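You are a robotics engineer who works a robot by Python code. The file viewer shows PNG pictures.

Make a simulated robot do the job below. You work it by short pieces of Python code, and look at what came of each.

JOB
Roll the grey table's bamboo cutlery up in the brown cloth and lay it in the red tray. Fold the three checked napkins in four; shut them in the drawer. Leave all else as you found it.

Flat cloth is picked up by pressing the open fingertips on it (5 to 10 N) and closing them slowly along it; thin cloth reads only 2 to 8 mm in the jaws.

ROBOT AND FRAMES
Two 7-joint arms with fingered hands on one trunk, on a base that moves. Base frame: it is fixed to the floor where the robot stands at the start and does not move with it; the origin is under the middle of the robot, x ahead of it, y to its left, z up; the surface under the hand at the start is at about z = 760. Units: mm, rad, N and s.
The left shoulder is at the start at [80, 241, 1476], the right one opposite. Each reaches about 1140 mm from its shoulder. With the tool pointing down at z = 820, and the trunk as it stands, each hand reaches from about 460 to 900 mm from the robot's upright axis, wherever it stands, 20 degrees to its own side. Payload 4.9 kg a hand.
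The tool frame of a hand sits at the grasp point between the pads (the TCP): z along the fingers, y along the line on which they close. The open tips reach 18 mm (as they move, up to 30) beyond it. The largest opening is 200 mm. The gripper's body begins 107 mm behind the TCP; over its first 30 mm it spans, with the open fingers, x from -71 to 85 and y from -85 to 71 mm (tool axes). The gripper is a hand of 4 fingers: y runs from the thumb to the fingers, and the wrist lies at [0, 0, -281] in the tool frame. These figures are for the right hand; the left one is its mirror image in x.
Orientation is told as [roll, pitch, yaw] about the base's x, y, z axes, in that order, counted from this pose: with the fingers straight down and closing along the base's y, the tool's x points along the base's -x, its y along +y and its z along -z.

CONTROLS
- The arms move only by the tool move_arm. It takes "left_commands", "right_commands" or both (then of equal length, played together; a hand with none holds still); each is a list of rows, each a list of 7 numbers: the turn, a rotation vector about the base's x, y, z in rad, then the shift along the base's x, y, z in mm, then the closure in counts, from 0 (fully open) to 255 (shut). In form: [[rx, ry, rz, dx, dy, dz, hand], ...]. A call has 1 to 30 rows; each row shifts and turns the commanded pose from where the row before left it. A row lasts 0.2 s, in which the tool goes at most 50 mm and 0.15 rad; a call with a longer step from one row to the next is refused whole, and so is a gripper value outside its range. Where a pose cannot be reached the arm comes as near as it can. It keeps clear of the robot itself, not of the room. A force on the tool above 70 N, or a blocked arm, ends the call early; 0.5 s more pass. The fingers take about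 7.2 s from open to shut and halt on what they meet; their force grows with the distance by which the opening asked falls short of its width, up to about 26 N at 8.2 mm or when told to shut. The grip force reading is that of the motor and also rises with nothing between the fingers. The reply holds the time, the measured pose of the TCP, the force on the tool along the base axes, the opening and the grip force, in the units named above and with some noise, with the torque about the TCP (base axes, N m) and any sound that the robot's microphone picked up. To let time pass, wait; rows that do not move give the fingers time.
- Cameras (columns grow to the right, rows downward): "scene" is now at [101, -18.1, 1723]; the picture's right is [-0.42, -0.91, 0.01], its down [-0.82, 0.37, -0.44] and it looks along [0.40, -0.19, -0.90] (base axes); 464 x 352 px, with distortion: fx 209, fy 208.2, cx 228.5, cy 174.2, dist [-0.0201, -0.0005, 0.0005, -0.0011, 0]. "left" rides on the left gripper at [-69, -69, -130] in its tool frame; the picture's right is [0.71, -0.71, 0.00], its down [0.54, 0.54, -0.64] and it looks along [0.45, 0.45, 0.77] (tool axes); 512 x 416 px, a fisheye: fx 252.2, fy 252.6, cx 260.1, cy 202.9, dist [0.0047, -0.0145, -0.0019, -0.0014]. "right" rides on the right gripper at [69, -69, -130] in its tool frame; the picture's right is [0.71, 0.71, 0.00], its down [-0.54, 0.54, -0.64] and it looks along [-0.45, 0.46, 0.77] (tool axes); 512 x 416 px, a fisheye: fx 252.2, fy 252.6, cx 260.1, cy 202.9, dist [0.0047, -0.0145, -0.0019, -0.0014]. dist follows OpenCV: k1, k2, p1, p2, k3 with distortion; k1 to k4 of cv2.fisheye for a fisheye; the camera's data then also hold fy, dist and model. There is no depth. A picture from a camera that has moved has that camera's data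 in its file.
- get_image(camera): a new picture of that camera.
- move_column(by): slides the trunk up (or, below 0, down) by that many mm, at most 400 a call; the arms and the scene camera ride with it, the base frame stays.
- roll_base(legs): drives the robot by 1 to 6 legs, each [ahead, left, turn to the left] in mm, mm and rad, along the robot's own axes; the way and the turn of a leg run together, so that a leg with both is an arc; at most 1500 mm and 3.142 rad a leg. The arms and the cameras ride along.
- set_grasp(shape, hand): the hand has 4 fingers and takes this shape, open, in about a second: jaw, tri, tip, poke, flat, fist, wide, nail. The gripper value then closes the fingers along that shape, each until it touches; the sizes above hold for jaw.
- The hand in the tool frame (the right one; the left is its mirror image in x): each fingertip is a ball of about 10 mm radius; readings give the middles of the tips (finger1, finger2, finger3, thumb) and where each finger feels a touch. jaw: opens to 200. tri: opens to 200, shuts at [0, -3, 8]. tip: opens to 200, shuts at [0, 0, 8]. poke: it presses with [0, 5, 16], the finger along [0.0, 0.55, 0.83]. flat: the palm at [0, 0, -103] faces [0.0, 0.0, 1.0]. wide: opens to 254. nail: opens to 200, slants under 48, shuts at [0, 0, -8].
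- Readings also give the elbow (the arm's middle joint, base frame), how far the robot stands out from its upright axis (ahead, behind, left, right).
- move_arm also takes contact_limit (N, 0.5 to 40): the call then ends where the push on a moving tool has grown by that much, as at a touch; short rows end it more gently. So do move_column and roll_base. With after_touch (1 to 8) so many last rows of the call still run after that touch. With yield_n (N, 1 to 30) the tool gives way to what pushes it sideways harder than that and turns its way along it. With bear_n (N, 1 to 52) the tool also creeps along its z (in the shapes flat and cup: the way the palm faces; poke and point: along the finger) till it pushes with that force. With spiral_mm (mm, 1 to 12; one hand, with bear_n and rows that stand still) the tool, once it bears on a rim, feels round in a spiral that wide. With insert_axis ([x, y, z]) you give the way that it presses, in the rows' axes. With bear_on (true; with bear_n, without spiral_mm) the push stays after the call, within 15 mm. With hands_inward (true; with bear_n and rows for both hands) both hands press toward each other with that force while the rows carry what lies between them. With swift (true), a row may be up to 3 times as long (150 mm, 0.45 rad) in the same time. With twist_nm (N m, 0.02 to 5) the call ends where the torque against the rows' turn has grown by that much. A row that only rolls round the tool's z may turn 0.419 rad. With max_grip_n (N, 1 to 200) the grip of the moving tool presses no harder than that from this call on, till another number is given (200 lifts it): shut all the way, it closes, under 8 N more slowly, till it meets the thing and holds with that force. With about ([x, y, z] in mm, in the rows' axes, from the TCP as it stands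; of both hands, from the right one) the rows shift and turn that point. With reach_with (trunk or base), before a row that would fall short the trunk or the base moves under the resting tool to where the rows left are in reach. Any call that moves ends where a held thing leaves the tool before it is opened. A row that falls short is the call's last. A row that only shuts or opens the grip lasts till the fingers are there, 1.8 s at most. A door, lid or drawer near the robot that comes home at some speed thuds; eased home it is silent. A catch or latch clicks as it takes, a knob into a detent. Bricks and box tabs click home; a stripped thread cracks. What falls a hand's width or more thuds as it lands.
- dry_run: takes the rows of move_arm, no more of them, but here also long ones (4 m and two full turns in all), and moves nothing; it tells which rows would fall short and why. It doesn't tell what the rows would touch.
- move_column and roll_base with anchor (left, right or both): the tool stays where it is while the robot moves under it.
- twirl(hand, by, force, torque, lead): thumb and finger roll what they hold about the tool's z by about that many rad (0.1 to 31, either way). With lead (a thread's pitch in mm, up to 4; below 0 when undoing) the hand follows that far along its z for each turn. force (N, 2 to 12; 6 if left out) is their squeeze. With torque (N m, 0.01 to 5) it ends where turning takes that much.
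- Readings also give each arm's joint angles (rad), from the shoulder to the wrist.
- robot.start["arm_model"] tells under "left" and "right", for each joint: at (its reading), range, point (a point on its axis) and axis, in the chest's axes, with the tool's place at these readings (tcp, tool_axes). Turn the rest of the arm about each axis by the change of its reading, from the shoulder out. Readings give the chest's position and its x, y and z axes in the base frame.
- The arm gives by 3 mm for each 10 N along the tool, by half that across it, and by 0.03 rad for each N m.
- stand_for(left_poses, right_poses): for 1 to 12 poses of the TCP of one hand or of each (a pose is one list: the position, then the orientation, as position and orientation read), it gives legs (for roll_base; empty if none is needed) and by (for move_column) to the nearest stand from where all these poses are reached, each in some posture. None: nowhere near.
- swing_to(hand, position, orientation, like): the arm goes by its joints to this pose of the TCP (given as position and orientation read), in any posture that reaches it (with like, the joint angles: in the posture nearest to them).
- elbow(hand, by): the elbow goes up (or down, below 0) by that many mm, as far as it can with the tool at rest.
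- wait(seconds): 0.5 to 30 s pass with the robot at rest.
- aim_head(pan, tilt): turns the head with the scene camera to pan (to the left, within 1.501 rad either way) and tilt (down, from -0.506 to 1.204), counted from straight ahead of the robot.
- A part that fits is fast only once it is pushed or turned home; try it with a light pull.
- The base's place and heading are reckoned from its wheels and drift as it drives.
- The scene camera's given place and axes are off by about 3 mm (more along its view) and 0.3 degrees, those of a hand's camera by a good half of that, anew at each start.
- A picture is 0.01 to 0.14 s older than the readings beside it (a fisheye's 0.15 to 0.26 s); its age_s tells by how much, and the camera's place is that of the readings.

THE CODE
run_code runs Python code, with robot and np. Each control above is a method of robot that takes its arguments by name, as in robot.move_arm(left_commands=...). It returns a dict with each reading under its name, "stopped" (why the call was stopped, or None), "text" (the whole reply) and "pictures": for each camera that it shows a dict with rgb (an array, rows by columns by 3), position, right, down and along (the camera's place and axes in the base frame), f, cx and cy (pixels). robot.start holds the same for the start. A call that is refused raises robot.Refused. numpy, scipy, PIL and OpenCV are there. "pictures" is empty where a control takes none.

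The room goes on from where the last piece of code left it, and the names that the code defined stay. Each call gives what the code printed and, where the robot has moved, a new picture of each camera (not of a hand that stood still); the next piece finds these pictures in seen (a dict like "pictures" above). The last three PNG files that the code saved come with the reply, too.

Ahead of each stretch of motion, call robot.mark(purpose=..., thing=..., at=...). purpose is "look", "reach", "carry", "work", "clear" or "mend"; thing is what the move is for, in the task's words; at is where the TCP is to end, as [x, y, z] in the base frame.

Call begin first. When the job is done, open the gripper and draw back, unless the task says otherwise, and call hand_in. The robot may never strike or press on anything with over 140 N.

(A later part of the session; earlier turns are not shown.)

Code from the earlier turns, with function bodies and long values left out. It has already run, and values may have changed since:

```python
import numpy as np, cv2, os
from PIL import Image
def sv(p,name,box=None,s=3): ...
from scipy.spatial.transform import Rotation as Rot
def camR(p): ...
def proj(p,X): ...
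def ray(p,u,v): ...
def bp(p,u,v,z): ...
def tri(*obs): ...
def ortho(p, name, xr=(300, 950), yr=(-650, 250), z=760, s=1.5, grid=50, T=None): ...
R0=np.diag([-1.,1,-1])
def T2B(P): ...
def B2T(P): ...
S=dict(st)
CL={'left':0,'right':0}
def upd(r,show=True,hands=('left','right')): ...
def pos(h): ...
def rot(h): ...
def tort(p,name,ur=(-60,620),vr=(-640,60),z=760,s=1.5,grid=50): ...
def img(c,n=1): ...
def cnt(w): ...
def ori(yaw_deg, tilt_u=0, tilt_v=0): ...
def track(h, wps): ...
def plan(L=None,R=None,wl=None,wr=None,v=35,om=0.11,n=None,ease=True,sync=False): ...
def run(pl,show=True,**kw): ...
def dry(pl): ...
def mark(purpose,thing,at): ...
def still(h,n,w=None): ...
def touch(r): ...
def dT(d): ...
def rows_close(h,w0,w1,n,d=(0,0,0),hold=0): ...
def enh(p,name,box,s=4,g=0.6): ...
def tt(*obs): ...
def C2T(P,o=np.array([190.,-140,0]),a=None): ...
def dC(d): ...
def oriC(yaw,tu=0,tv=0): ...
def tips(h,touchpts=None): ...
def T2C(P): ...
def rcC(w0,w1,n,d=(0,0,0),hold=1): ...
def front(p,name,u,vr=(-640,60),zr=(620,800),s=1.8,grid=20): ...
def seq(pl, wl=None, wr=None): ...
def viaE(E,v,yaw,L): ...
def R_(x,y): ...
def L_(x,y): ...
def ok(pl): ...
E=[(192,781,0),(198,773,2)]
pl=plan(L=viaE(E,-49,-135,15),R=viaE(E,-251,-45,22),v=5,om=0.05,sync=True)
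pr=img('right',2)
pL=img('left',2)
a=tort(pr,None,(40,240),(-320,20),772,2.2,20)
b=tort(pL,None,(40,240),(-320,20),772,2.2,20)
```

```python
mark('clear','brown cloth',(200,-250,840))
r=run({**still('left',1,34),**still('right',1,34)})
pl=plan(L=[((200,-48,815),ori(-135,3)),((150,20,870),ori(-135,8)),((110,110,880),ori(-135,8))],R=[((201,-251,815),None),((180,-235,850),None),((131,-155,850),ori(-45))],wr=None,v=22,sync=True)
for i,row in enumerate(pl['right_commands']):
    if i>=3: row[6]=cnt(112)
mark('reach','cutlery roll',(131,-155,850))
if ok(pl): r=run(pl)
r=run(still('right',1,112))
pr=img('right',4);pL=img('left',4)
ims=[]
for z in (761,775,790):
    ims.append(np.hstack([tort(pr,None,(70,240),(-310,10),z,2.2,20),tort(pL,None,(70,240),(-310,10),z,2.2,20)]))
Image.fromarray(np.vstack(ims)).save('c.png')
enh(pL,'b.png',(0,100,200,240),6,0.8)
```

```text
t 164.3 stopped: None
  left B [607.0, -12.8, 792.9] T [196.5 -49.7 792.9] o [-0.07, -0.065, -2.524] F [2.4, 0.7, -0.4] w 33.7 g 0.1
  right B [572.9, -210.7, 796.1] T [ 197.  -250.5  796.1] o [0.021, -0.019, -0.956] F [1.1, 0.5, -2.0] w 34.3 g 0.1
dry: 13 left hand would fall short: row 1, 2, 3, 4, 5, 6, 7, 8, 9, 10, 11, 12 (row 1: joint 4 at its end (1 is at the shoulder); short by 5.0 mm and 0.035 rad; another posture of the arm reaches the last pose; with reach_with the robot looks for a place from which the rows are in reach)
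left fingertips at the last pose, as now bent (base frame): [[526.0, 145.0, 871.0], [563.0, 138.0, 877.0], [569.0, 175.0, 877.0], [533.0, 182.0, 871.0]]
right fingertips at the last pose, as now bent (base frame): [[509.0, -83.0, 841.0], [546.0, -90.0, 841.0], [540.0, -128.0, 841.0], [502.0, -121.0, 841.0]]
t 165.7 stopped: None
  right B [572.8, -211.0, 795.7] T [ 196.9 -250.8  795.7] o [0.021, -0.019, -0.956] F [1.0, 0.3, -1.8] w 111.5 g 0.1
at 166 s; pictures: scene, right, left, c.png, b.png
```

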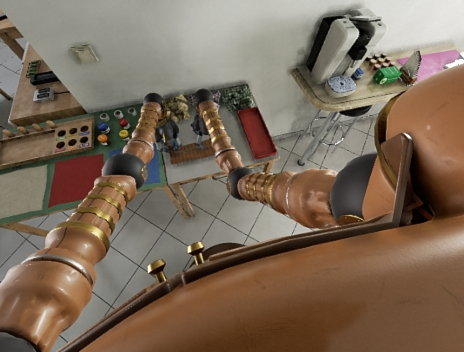

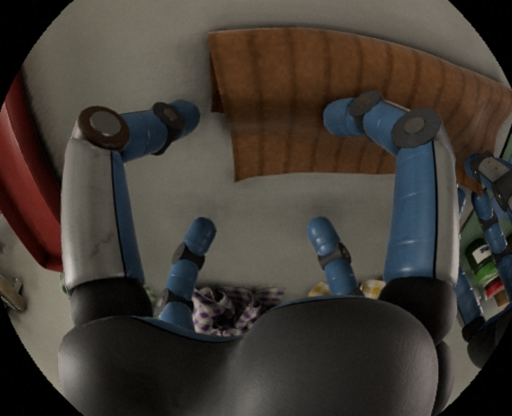

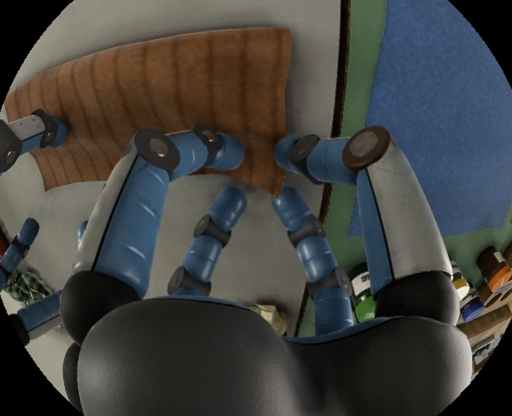

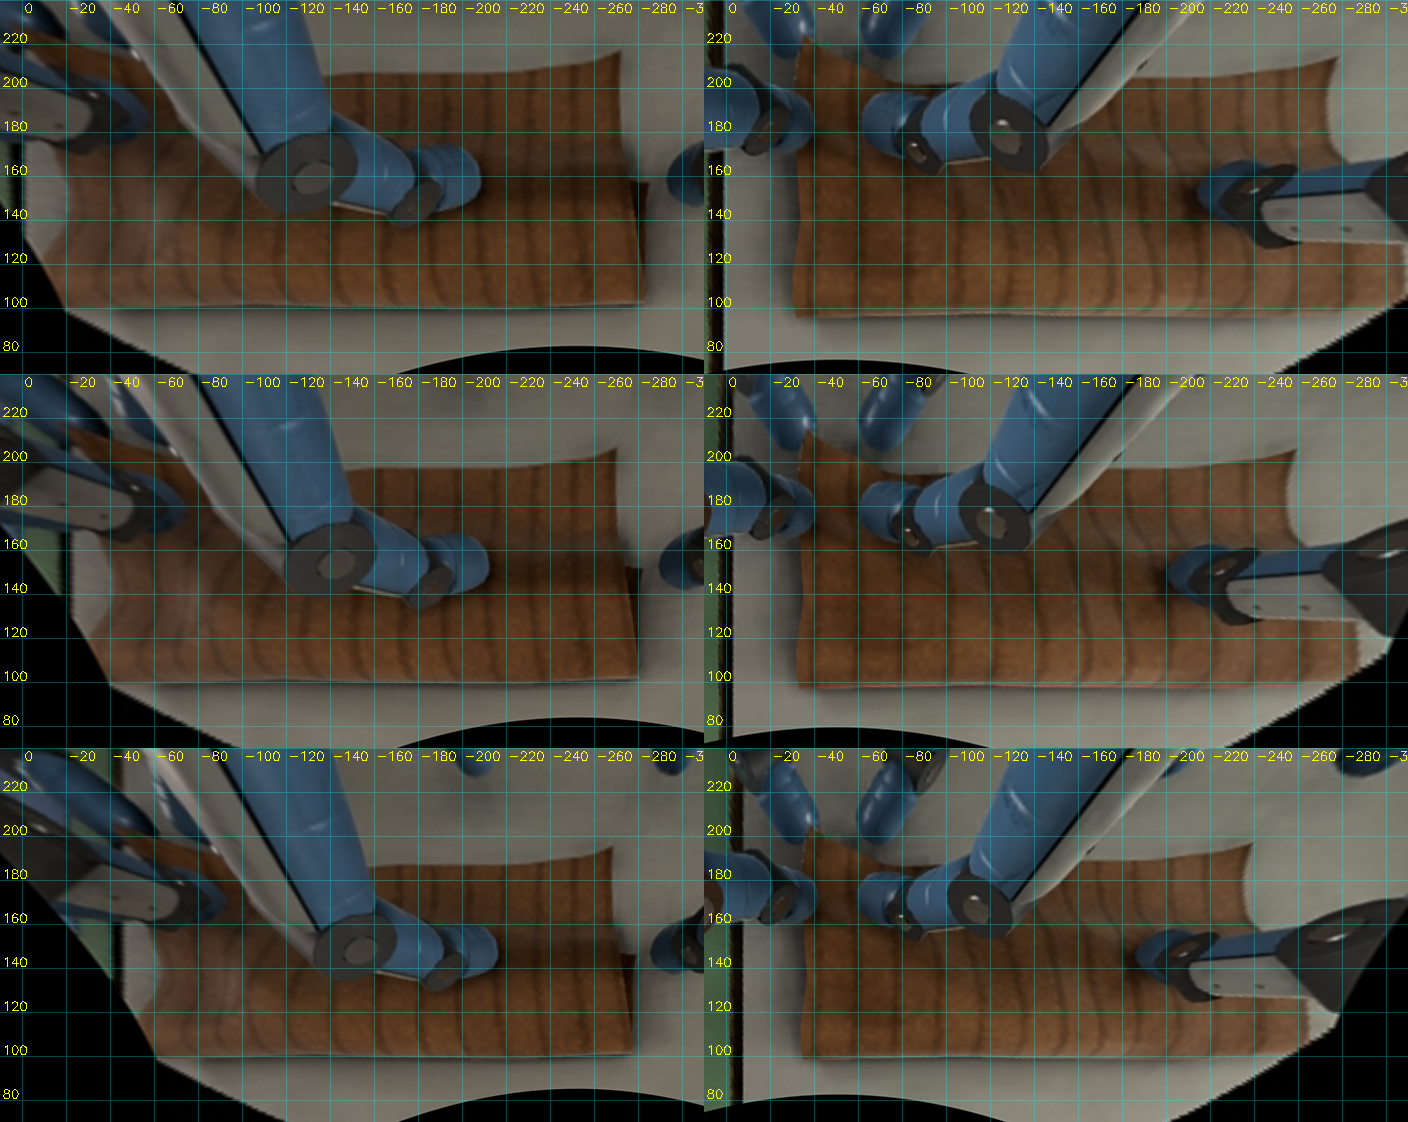

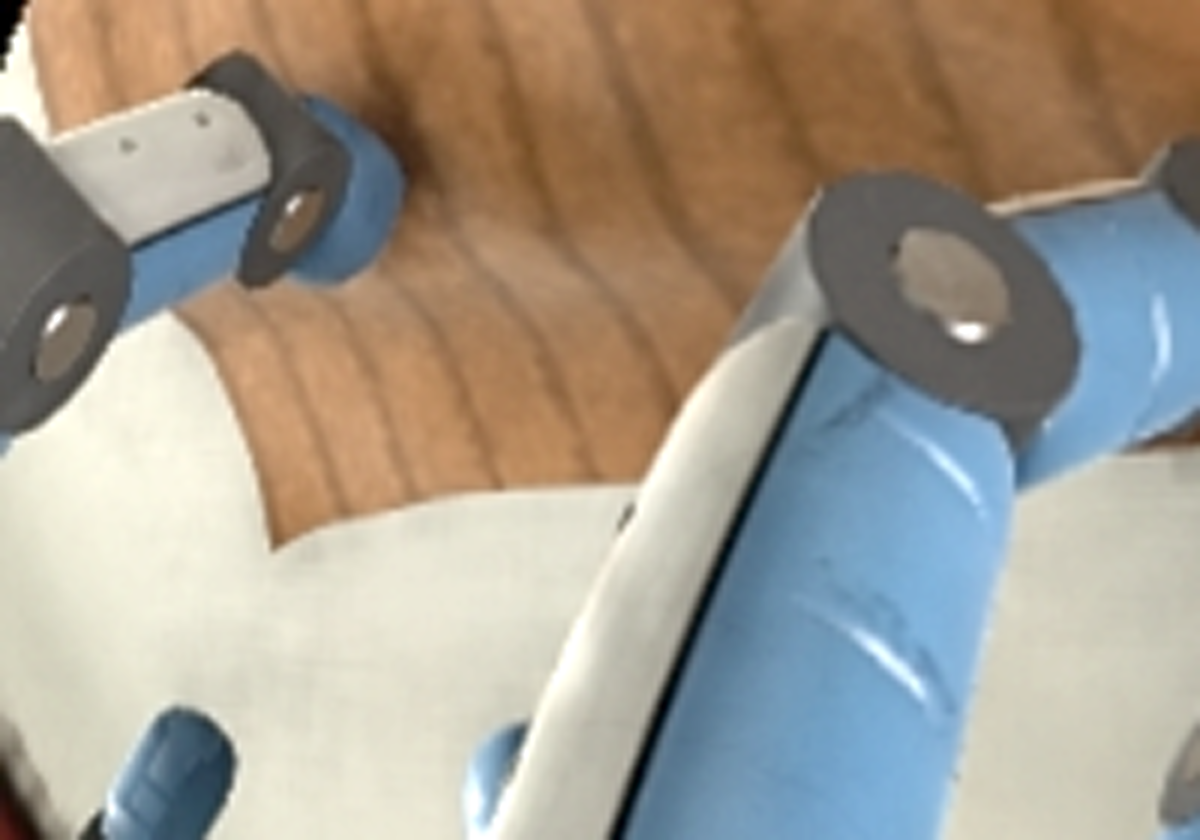

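```python
print(S['left_joint angles'])
pl=plan(L=[((194,-48,812),ori(-135,8)),((150,20,870),ori(-135,12)),((110,110,880),ori(-135,8))],R=[((199,-251,818),None),((180,-235,850),None),((131,-155,850),ori(-45))],v=22,sync=True)
ok(pl)
ok(plan(L=[((190,-49,815),ori(-135,6))],n=3,ease=False))
```

```text
[-0.325, 0.878, -0.098, 0.463, 0.082, -1.422, -0.583]
dry: 14 left hand would fall short: row 2, 3, 4, 5, 6, 7, 8, 9, 10, 11, 12, 14 (row 2: joint 4 at its end (1 is at the shoulder); short by 6.0 mm and 0.07 rad; another posture of the arm reaches the last pose; with reach_with the robot looks for a place from which the rows are in reach)
left fingertips at the last pose, as now bent (base frame): [[526.0, 145.0, 871.0], [563.0, 138.0, 877.0], [569.0, 175.0, 877.0], [533.0, 182.0, 871.0]]
right fingertips at the last pose, as now bent (base frame): [[487.0, -52.0, 842.0], [577.0, -68.0, 842.0], [562.0, -159.0, 842.0], [470.0, -143.0, 842.0]]
dry: 3 left hand would fall short: row 1, 2, 3 (row 1: joint 4 at its end (1 is at the shoulder); short by 8.0 mm and 0.07 rad; another posture of the arm reaches the last pose; with reach_with the robot looks for a place from which the rows are in reach)
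left fingertips at the last pose, as now bent (base frame): [[577.0, -26.0, 806.0], [615.0, -32.0, 811.0], [620.0, 5.0, 811.0], [584.0, 12.0, 806.0]]
at 166 s; pictures: scene
```

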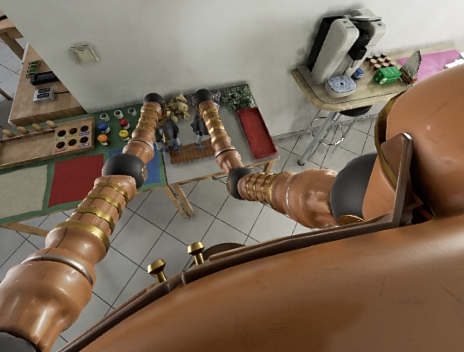

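```python
AM=robot.start['arm_model']
def fk(h,q,chest=None,axes=None):
    m=AM[h]; R=np.eye(3); t=np.zeros(3); pts=[]
    for a,p,ax,qq in zip(m['at'],m['point'],m['axis'],q):
        p=np.array(p); pts.append(R@p+t)
        Rj=Rot.from_rotvec(np.array(ax)/np.linalg.norm(ax)*(qq-a)).as_matrix()
        t=R@(p-Rj@p)+t; R=R@Rj
    P=R@np.array(m['tcp'])+t; A=R@np.array(m['tool_axes']).T
    C=np.array(S['chest axes'] if axes is None else axes).T; c=np.array(S['chest position'] if chest is None else chest)
    return C@P+c, C@A, [C@p+c for p in pts]
q0=np.array(S['left_joint angles']); P,A,pts=fk('left',q0); print(P,pos('left'))
for j4 in (0.035,0.2,0.3,0.4,0.46,0.55,0.7,1.0):
    q=q0.copy(); q[3]=j4; pts=fk('left',q)[2]; print(j4,np.linalg.norm(pts[5]-pts[1]).round(1))
from scipy.optimize import least_squares
def ik(h,Pb,Rr,qs):
    Rt=Rr.as_matrix()@R0; lo,hi=np.array(AM[h]['range']).T
    def f(q):
        P,A,_=fk(h,q); return np.r_[P-Pb,200*Rot.from_matrix(A@Rt.T).as_rotvec(),2*(q-qs)]
    s=least_squares(f,np.clip(qs,lo+1e-3,hi-1e-3),bounds=(lo,hi)); return s.x,np.abs(s.fun[:6]).max()
qs=q0.copy(); qs[3]=1.2; qs[1]=0.5
tgt=(150,10,880); q1,e=ik('left',T2B(tgt),ori(-135,8),qs); print(q1.round(3),e)
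for s in np.linspace(0,1,8): print(B2T(fk('left',q0+(q1-q0)*s)[0]).round(0))
```

```text
[600.41307817 -16.15549755 798.24684321] [607.  -12.7 792.9]
0.035 861.3
0.2 863.9
0.3 862.7
0.4 859.3
0.46 856.2
0.55 850.2
0.7 836.3
1.0 794.6
[-0.221  0.474 -0.081  1.367  0.018 -1.696 -0.654] 0.003972159728959923
[191. -54. 798.]
[194. -47. 805.]
[195. -40. 813.]
[192. -31. 824.]
[186. -22. 836.]
[177. -12. 849.]
[165.  -1. 864.]
[150.  10. 880.]
at 166 s; pictures: none, as the robot has not moved
```

```python
tgt=(130,90,885); q1,e=ik('left',T2B(tgt),ori(-135,8),qs); print(q1.round(2),e)
mark('clear','brown cloth',tgt)
try:
    r=upd(robot.swing_to(hand='left',position=[float(x) for x in T2B(tgt)],orientation=[float(x) for x in ori(-135,8).as_euler('xyz')],like=[float(x) for x in q1])); print(r['left_joint angles'])
    mark('reach','cutlery roll',(131,-155,835))
    pl=plan(R=[((197,-251,820),None),((170,-220,845),None),((131,-155,835),ori(-45))],v=22)
    if ok(pl): r=run(pl)
except robot.Refused as e: print('refused',e)
pr=img('right',4);pL=img('left',4)
ims=[]
for z in (761,775,790):
    ims.append(np.hstack([tort(pr,None,(70,240),(-310,10),z,2.2,20),tort(pL,None,(70,240),(-310,10),z,2.2,20)]))
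Image.fromarray(np.vstack(ims)).save('c.png')
enh(pL,'b.png',(0,100,200,240),6,0.8)
```

```text
[-0.12  0.42 -0.04  1.46  0.02 -1.74 -0.79] 0.005595595350769145
t 169.4 stopped: None
  left B [566.4, 136.4, 884.8] T [130.8  90.3 884.8] o [0.098, 0.096, -2.527] F [-0.2, 0.4, 0.4] w 33.7 g 0.1
  right B [572.8, -211.0, 795.7] T [ 196.9 -250.8  795.7] o [0.021, -0.019, -0.956] F [0.7, -0.2, -1.0] w 111.5 g 0.1
[-0.122, 0.41, -0.058, 1.494, 0.016, -1.754, -0.777]
dry: 9 every row is in reach
right fingertips at the last pose, as now bent (base frame): [[487.0, -52.0, 826.0], [578.0, -68.0, 827.0], [562.0, -160.0, 827.0], [470.0, -143.0, 827.0]]
t 171.6 stopped: None
  right B [523.5, -105.3, 834.7] T [ 130.2 -155.2  834.7] o [0.002, -0.004, -0.963] F [0.6, -1.1, 0.3] w 111.5 g 0.1
at 172 s; pictures: scene, right, left, c.png, b.png
```

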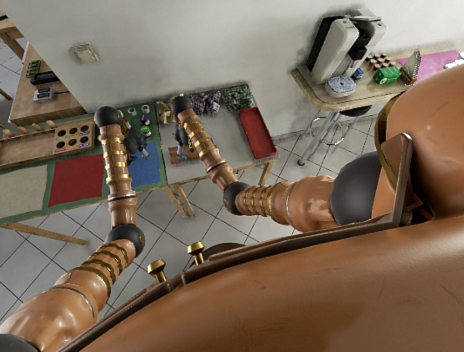

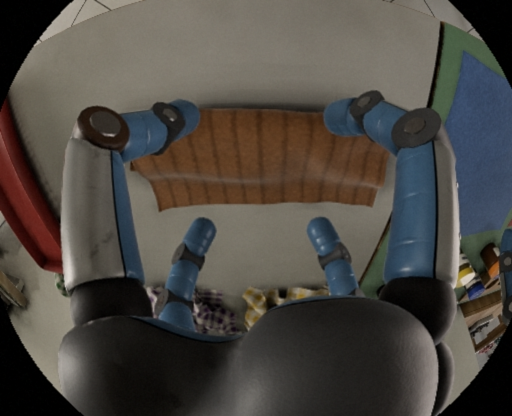

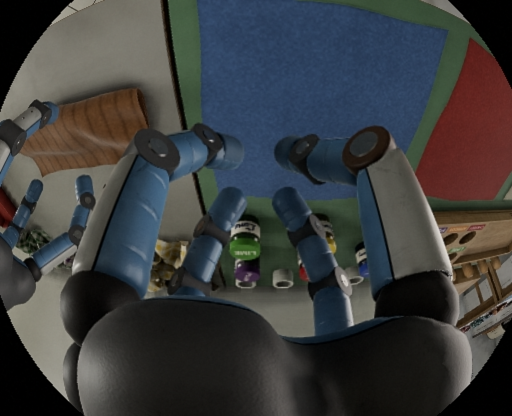

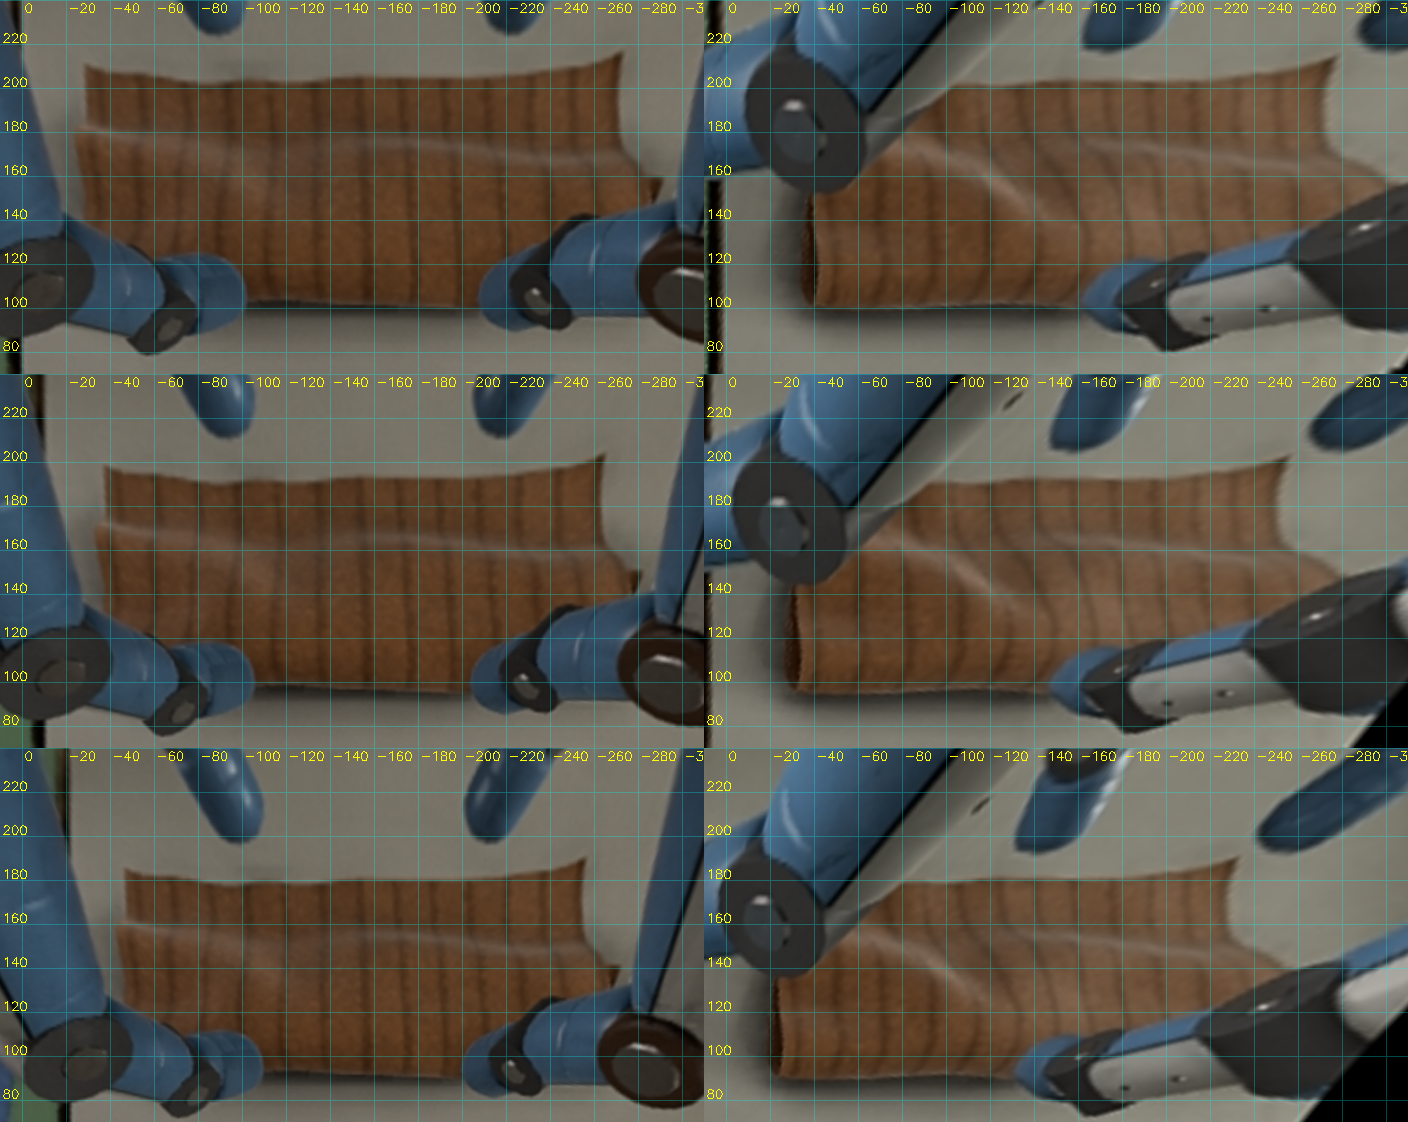

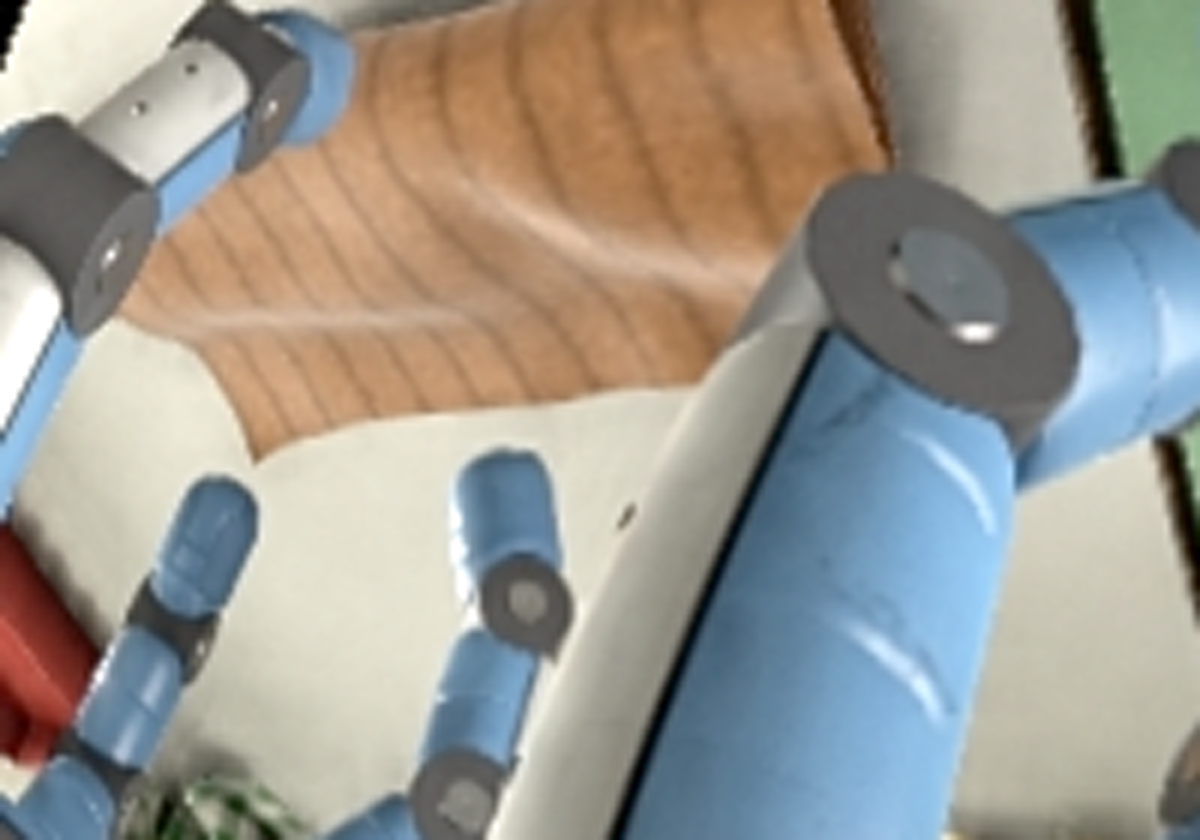

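```python
def runx(pl,tries=6,**kw):
    # for closing moves on cloth: go on with the rows left when the 'held thing left' notice ends a call early
    import re
    for t in range(tries):
        r=run(pl,show=False,**kw)
        if r['stopped'] and 'held thing' in r['stopped']:
            k=int(re.search(r'row (\d+)',r['stopped']).group(1))
            n=len(next(iter(pl.values())))
            pl={a:(rows[k:] if k<n else [[0,0,0,0,0,0,rows[-1][6]]]) for a,rows in pl.items()}
            print(' (notice in row',k,')'); continue
        break
    upd(r,True,[a.split('_')[0] for a in pl]); return r
mark('reach','cutlery roll',(128,-155,781))
r=run(plan(R=[((128,-155,800),ori(-45))],wr=100,v=14))
r=run(plan(R=[((128,-155,781.5),ori(-45))],v=5,ease=False),contact_limit=6); touch(r)
r=runx({'right_commands':rows_close('right',100,40,12,hold=2)},max_grip_n=10); touch(r); print(tips('right').round(1))
pr=img('right',3); enh(pr,'a.png',(110,60,430,260),4,0.8)
```

```text
t 173.1 stopped: None
  right B [521.9, -105.2, 800.1] T [ 128.6 -155.4  800.1] o [0.0, -0.002, -0.955] F [1.4, -1.6, -0.3] w 98.3 g 0.0
t 174.5 stopped: None
  right B [521.6, -104.7, 782.2] T [ 128.2 -154.9  782.2] o [0.0, -0.002, -0.963] F [1.9, -0.7, -0.2] w 98.3 g 0.0
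[]
t 178.2 stopped: None
  right B [522.2, -104.6, 784.7] T [ 128.8 -154.7  784.7] o [0.002, -0.005, -0.962] F [1.3, -0.8, 5.7] w 60.7 g 9.7
['right_touch: [[28.4, 1.7, 11.0], [1.0, 32.3, 17.6], [-31.4, 0.1, 17.6], [-2.6, -30.1, 11.3]]']
[[ 103.5 -135.2  779.6]
 [ 156.7 -133.   779.2]
 [ 156.4 -174.8  779.1]
 [ 102.  -181.9  777.3]]
at 179 s; pictures: scene, right, a.png
```

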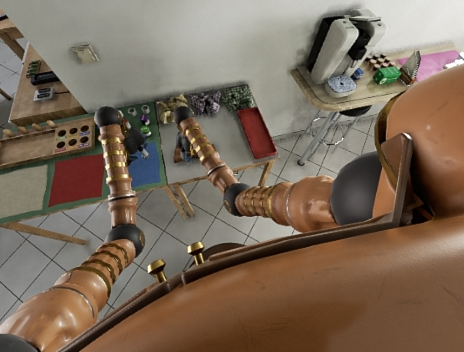

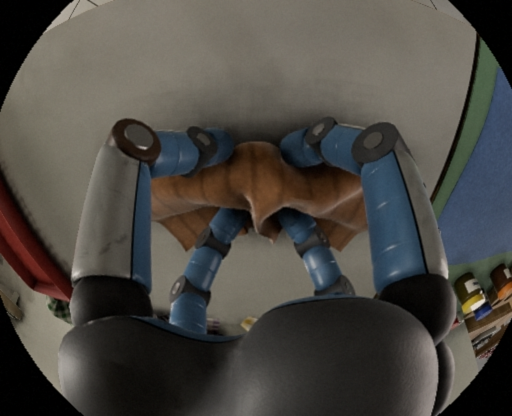

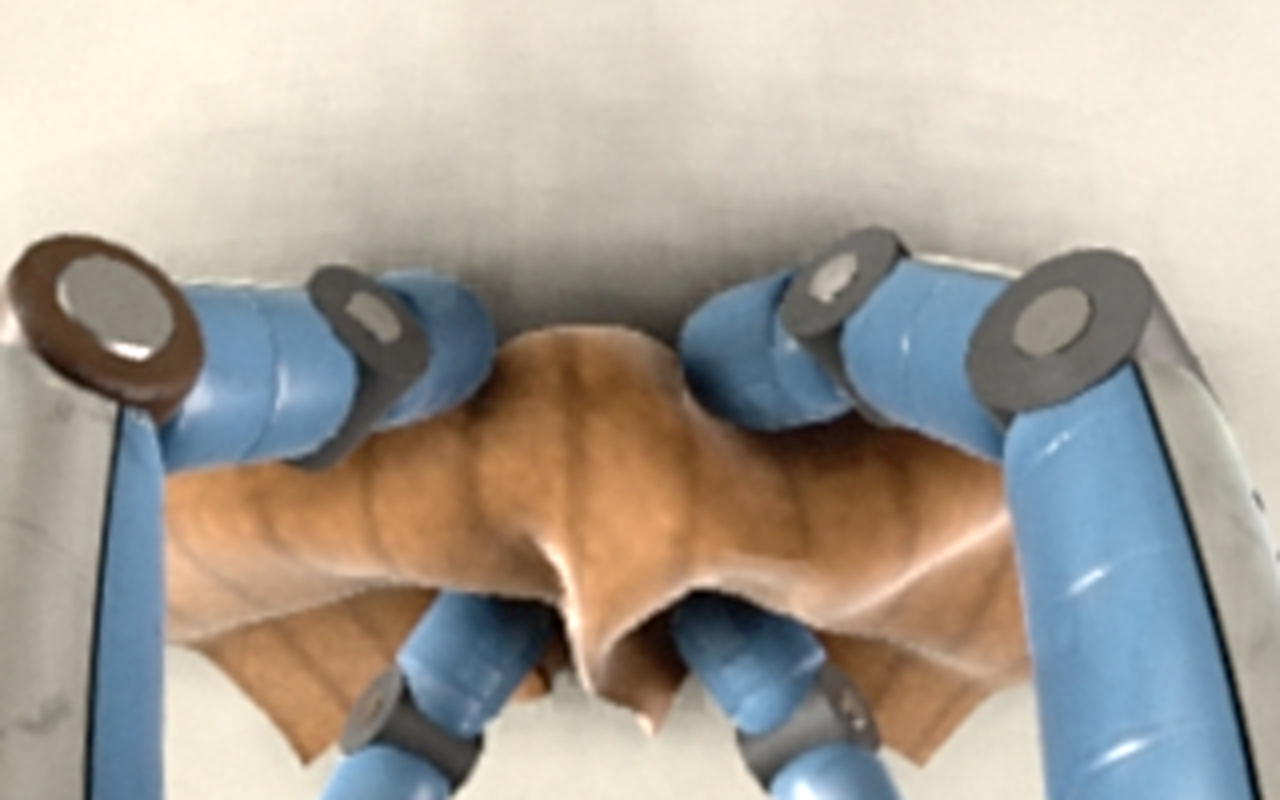

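```python
mark('carry','cutlery roll',(190,-520,786))
r=run({'right_commands':[[0,0,0,0,0,5,CL['right']]]*5}); touch(r); print(tips('right').round(1))
pr=img('right',3); pL=img('left',3); enh(pr,'a.png',(110,60,430,260),4,0.8); enh(pL,'b.png',(0,60,200,220),6,0.8)
```

```text
t 180.2 stopped: None
  right B [521.7, -104.0, 807.0] T [ 128.2 -154.2  807. ] o [-0.002, -0.002, -0.962] F [1.4, -1.7, -1.4] w 40.9 g 8.5
[]
[[ 115.2 -142.2  805.8]
 [ 141.1 -141.4  803.9]
 [ 140.7 -167.4  804.2]
 [ 111.8 -170.7  803. ]]
at 181 s; pictures: scene, right, a.png, b.png
```

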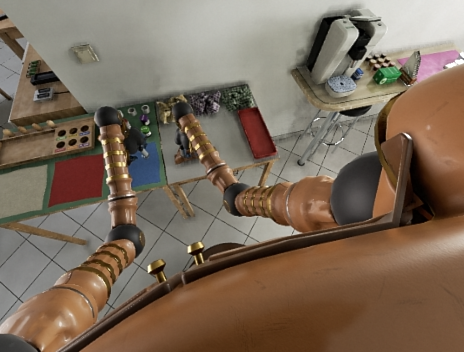

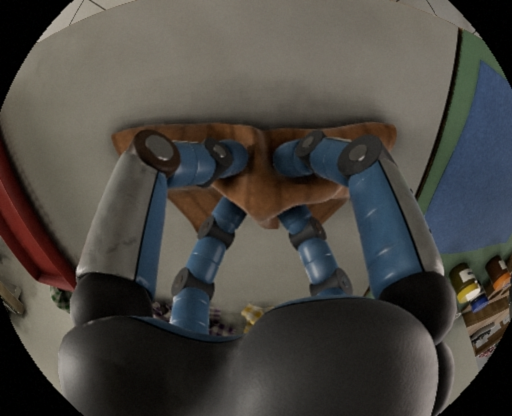

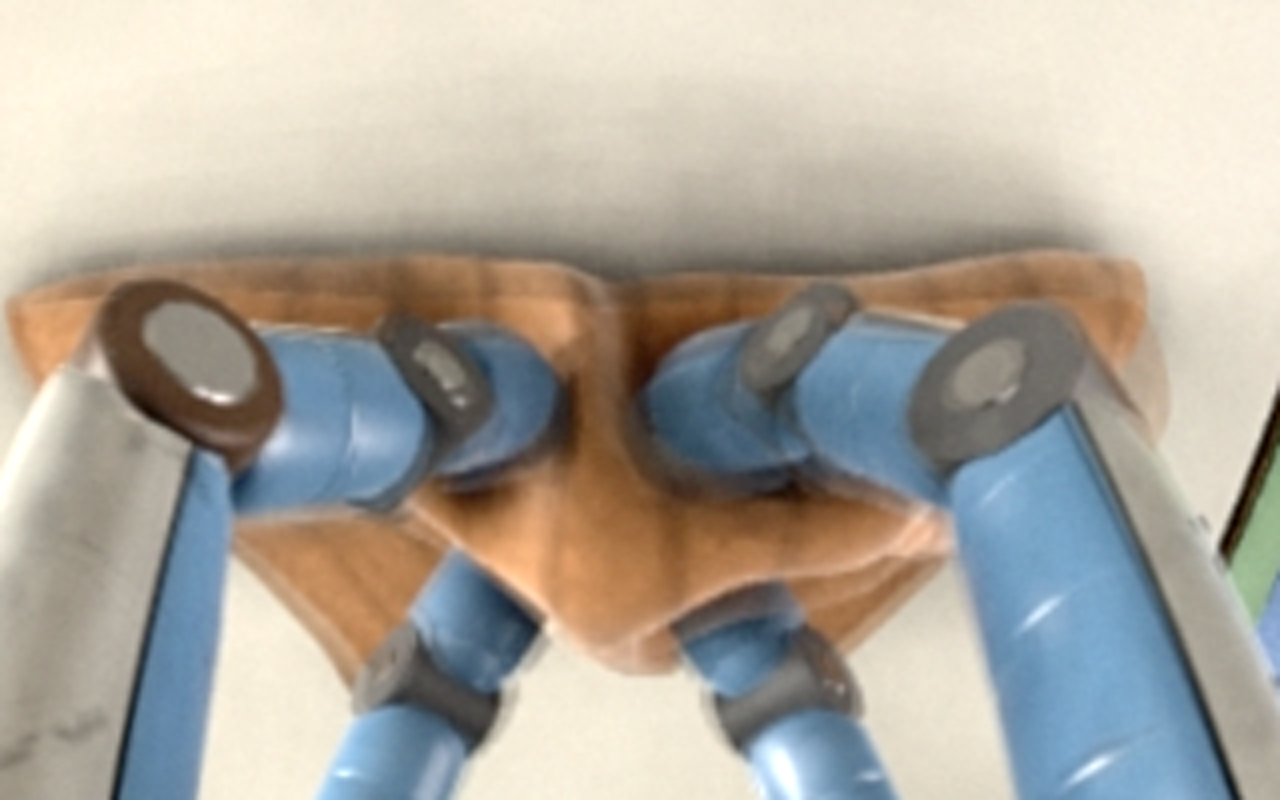

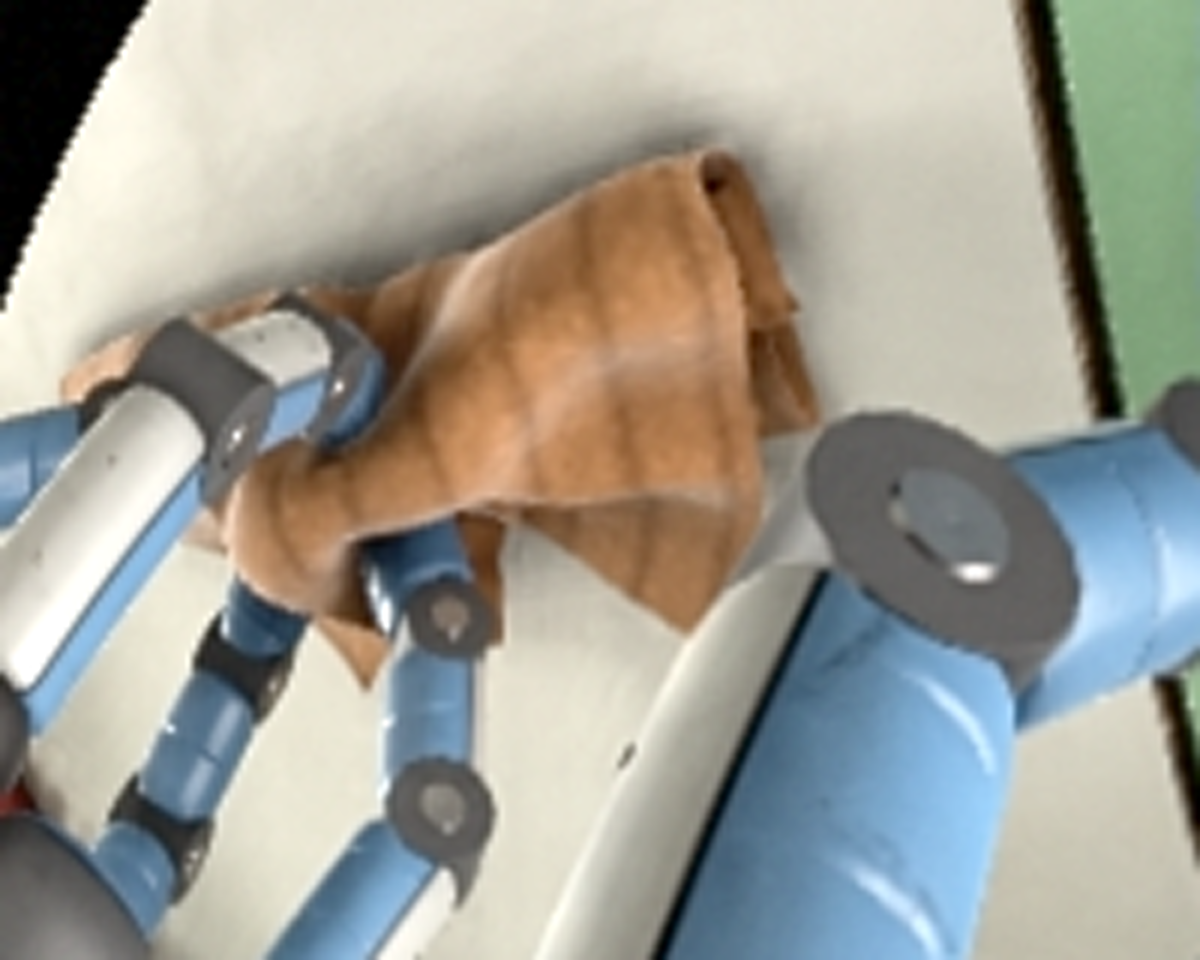

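```python
mark('mend','cutlery roll',(128,-155,830))
r=run(plan(R=[((128,-155,792),ori(-45))],v=5,ease=False),contact_limit=6); touch(r)
r=run(still('right',1,70)); r=run(still('right',1,110))
r=run(plan(R=[((128,-155,850),ori(-45))],v=18))
pr=img('right',4);pL=img('left',4)
ims=[]
for z in (761,775,790):
    ims.append(np.hstack([tort(pr,None,(70,240),(-310,10),z,2.2,20),tort(pL,None,(70,240),(-310,10),z,2.2,20)]))
Image.fromarray(np.vstack(ims)).save('c.png')
enh(pr,'a.png',(110,60,430,260),4,0.8); enh(pL,'b.png',(0,60,200,220),6,0.8)
```

```text
t 182.5 stopped: None
  right B [521.5, -105.0, 792.6] T [ 128.1 -155.3  792.6] o [0.002, 0.002, -0.962] F [2.1, -3.7, -0.2] w 32.7 g 0.0
[]
t 183.7 stopped: None
  right B [521.4, -105.1, 792.2] T [ 128.1 -155.4  792.2] o [0.004, 0.002, -0.962] F [1.9, -3.7, -1.5] w 70.0 g 0.0
t 184.9 stopped: None
  right B [521.5, -105.1, 792.3] T [ 128.2 -155.4  792.3] o [0.004, 0.002, -0.962] F [1.7, -3.6, -1.6] w 108.9 g 0.0
t 186.4 stopped: None
  right B [520.8, -104.6, 849.6] T [ 127.4 -155.   849.6] o [0.003, 0.002, -0.953] F [1.5, 0.7, -1.4] w 108.9 g 0.0
at 186 s; pictures: scene, right, c.png, a.png, b.png
```

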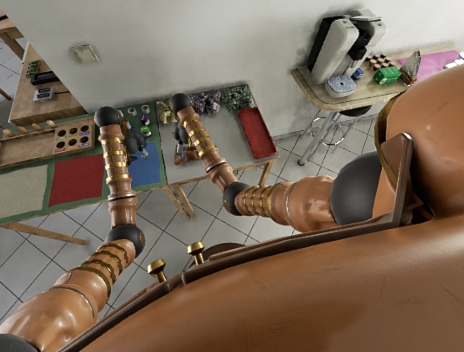

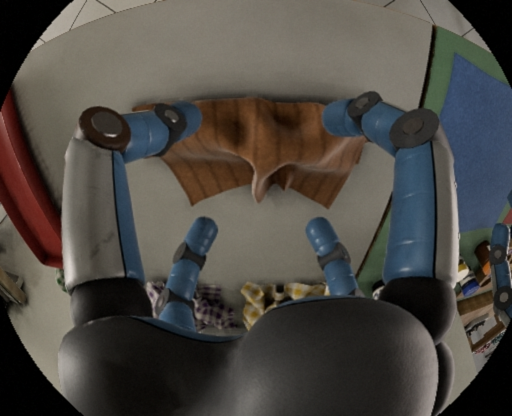

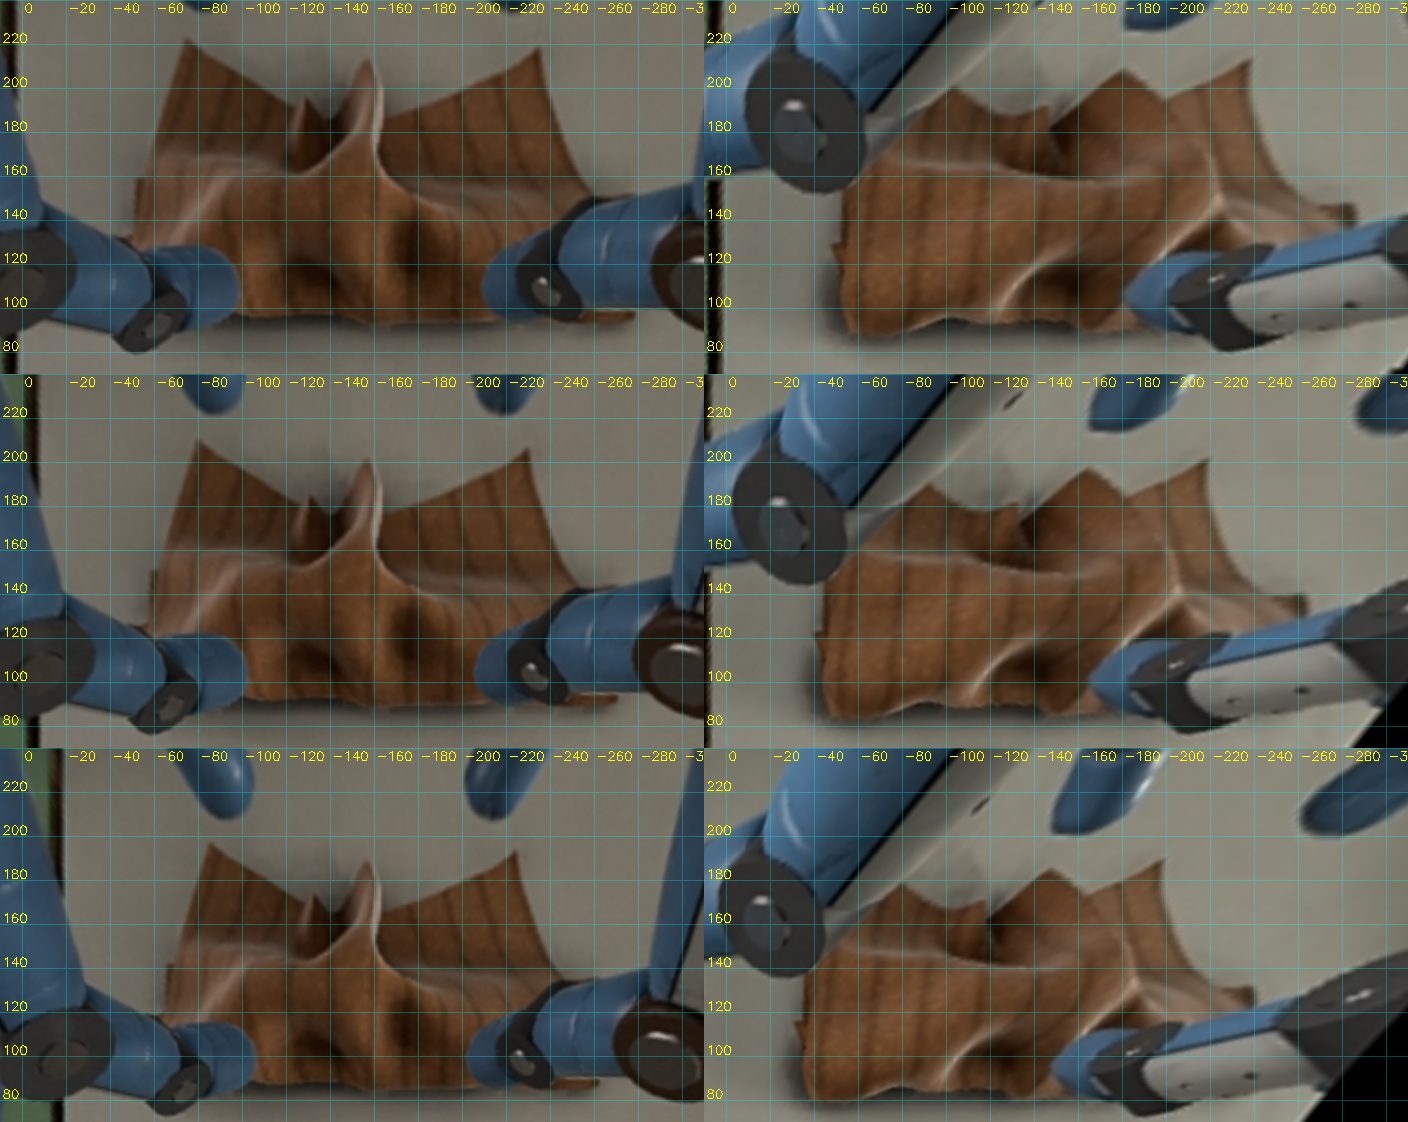

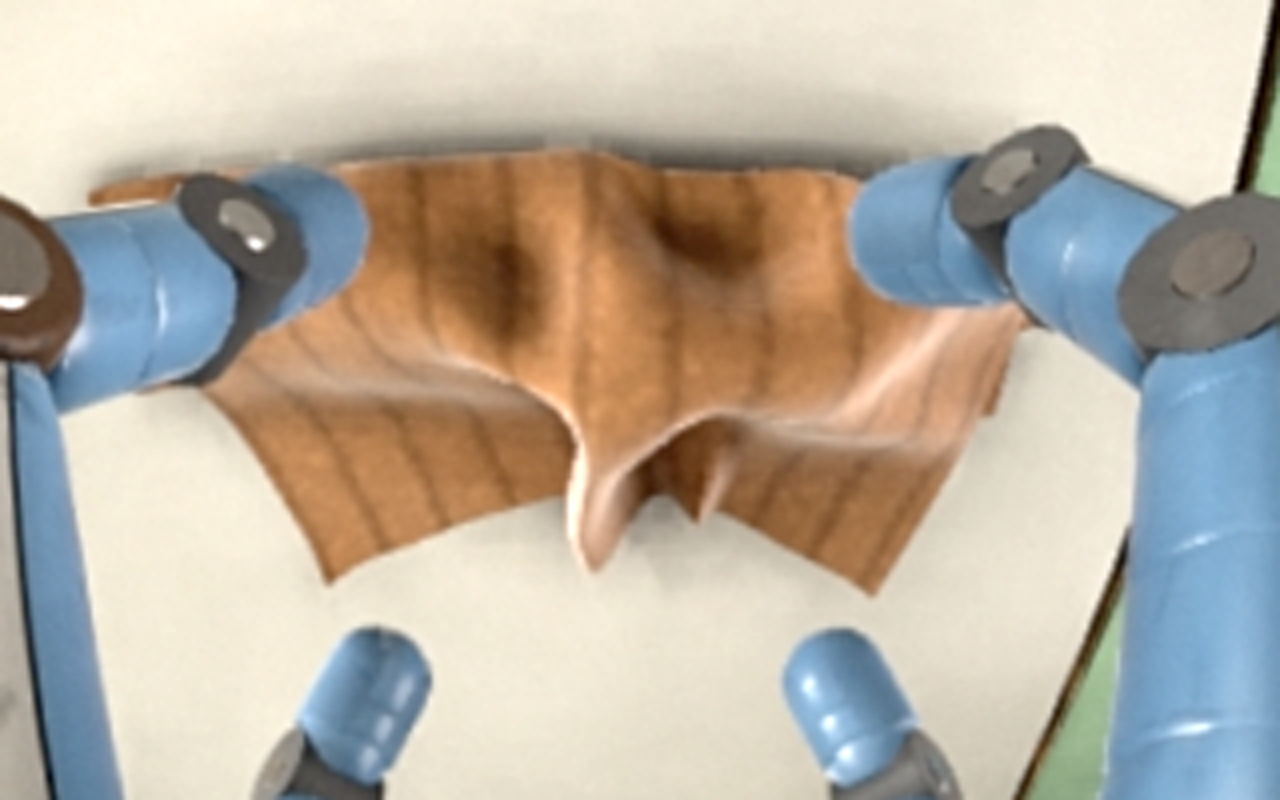

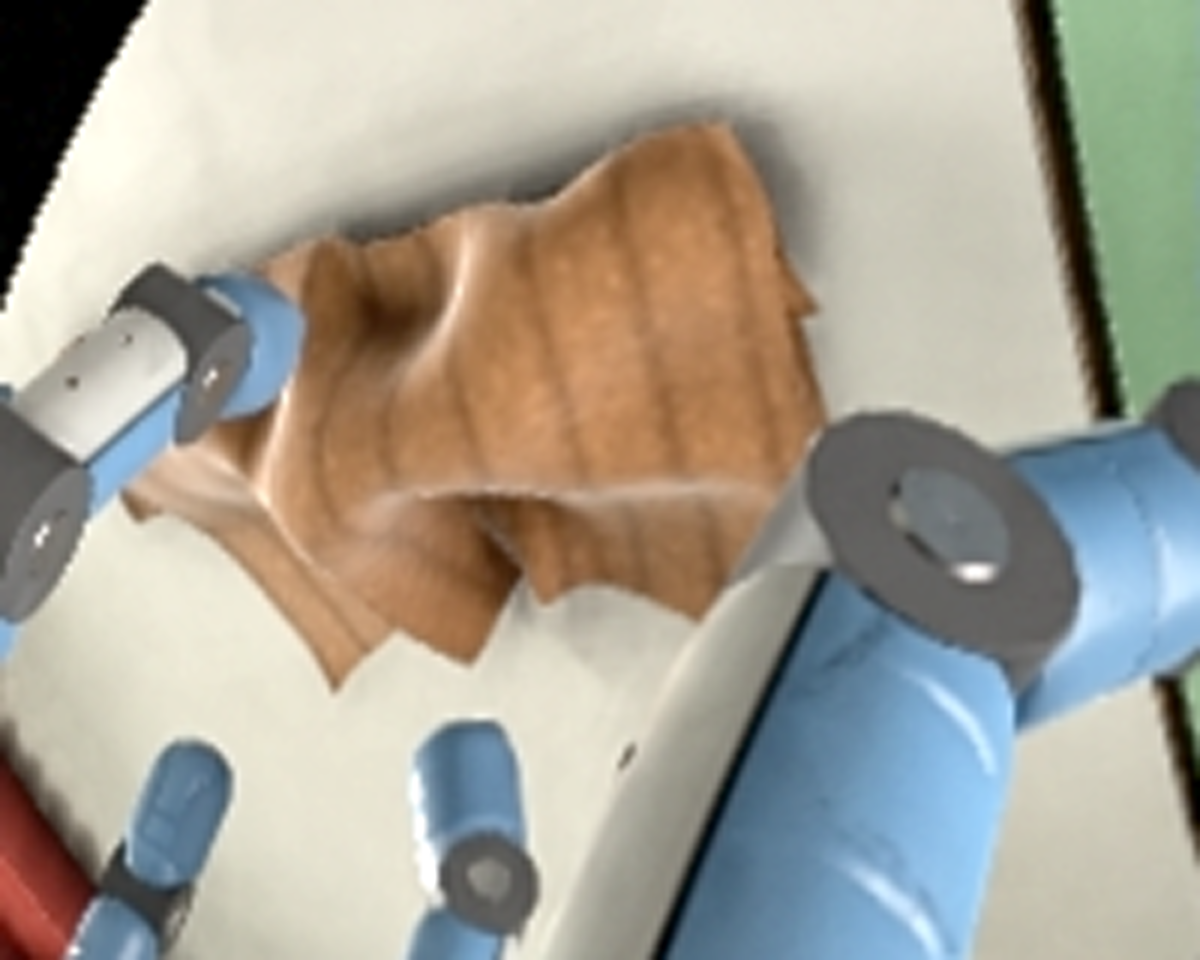

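```python
mark('mend','cutlery roll: smooth the pleat',(200,-154,779))
r=upd(robot.set_grasp(shape='tip',hand='right'),False); CL['right']=0
pl=plan(R=[((180,-154,840),ori(-10)),((200,-154,805),ori(0))],wr=126,n=14)
if ok(pl):
    r=run(pl)
    r=run(plan(R=[((200,-154,781),ori(0))],v=10))
    r=run(still('right',4),bear_n=5); touch(r); print(tips('right').round(1))
pr=img('right',3); tort(pr,'a.png',(70,260),(-310,10),762,3,20)
```

```text
dry: 14 every row is in reach
right fingertips at the last pose, as now bent (base frame): [[452.0, -92.0, 816.0], [612.0, -9.0, 797.0], [733.0, -141.0, 815.0], [574.0, -224.0, 798.0]]
t 190.7 stopped: None
  right B [593.0, -116.4, 804.9] T [ 200.5 -154.2  804.9] o [-0.007, 0.005, -0.175] F [1.2, 0.1, -0.3] w 126.7 g 0.1
t 192.0 stopped: None
  right B [592.9, -116.4, 781.3] T [ 200.4 -154.2  781.3] o [-0.002, -0.005, -0.174] F [1.9, 0.4, -0.1] w 126.7 g 0.0
t 193.0 stopped: None
  right B [593.0, -116.1, 779.5] T [ 200.5 -153.9  779.5] o [0.004, -0.007, -0.175] F [1.1, -0.1, 4.3] w 126.1 g 0.1
[]
[[  54.4 -153.9  790.8]
 [ 200.4  -80.8  771.9]
 [ 346.7 -154.3  793.8]
 [ 200.7 -226.5  770.9]]
at 193 s; pictures: scene, right, a.png
```

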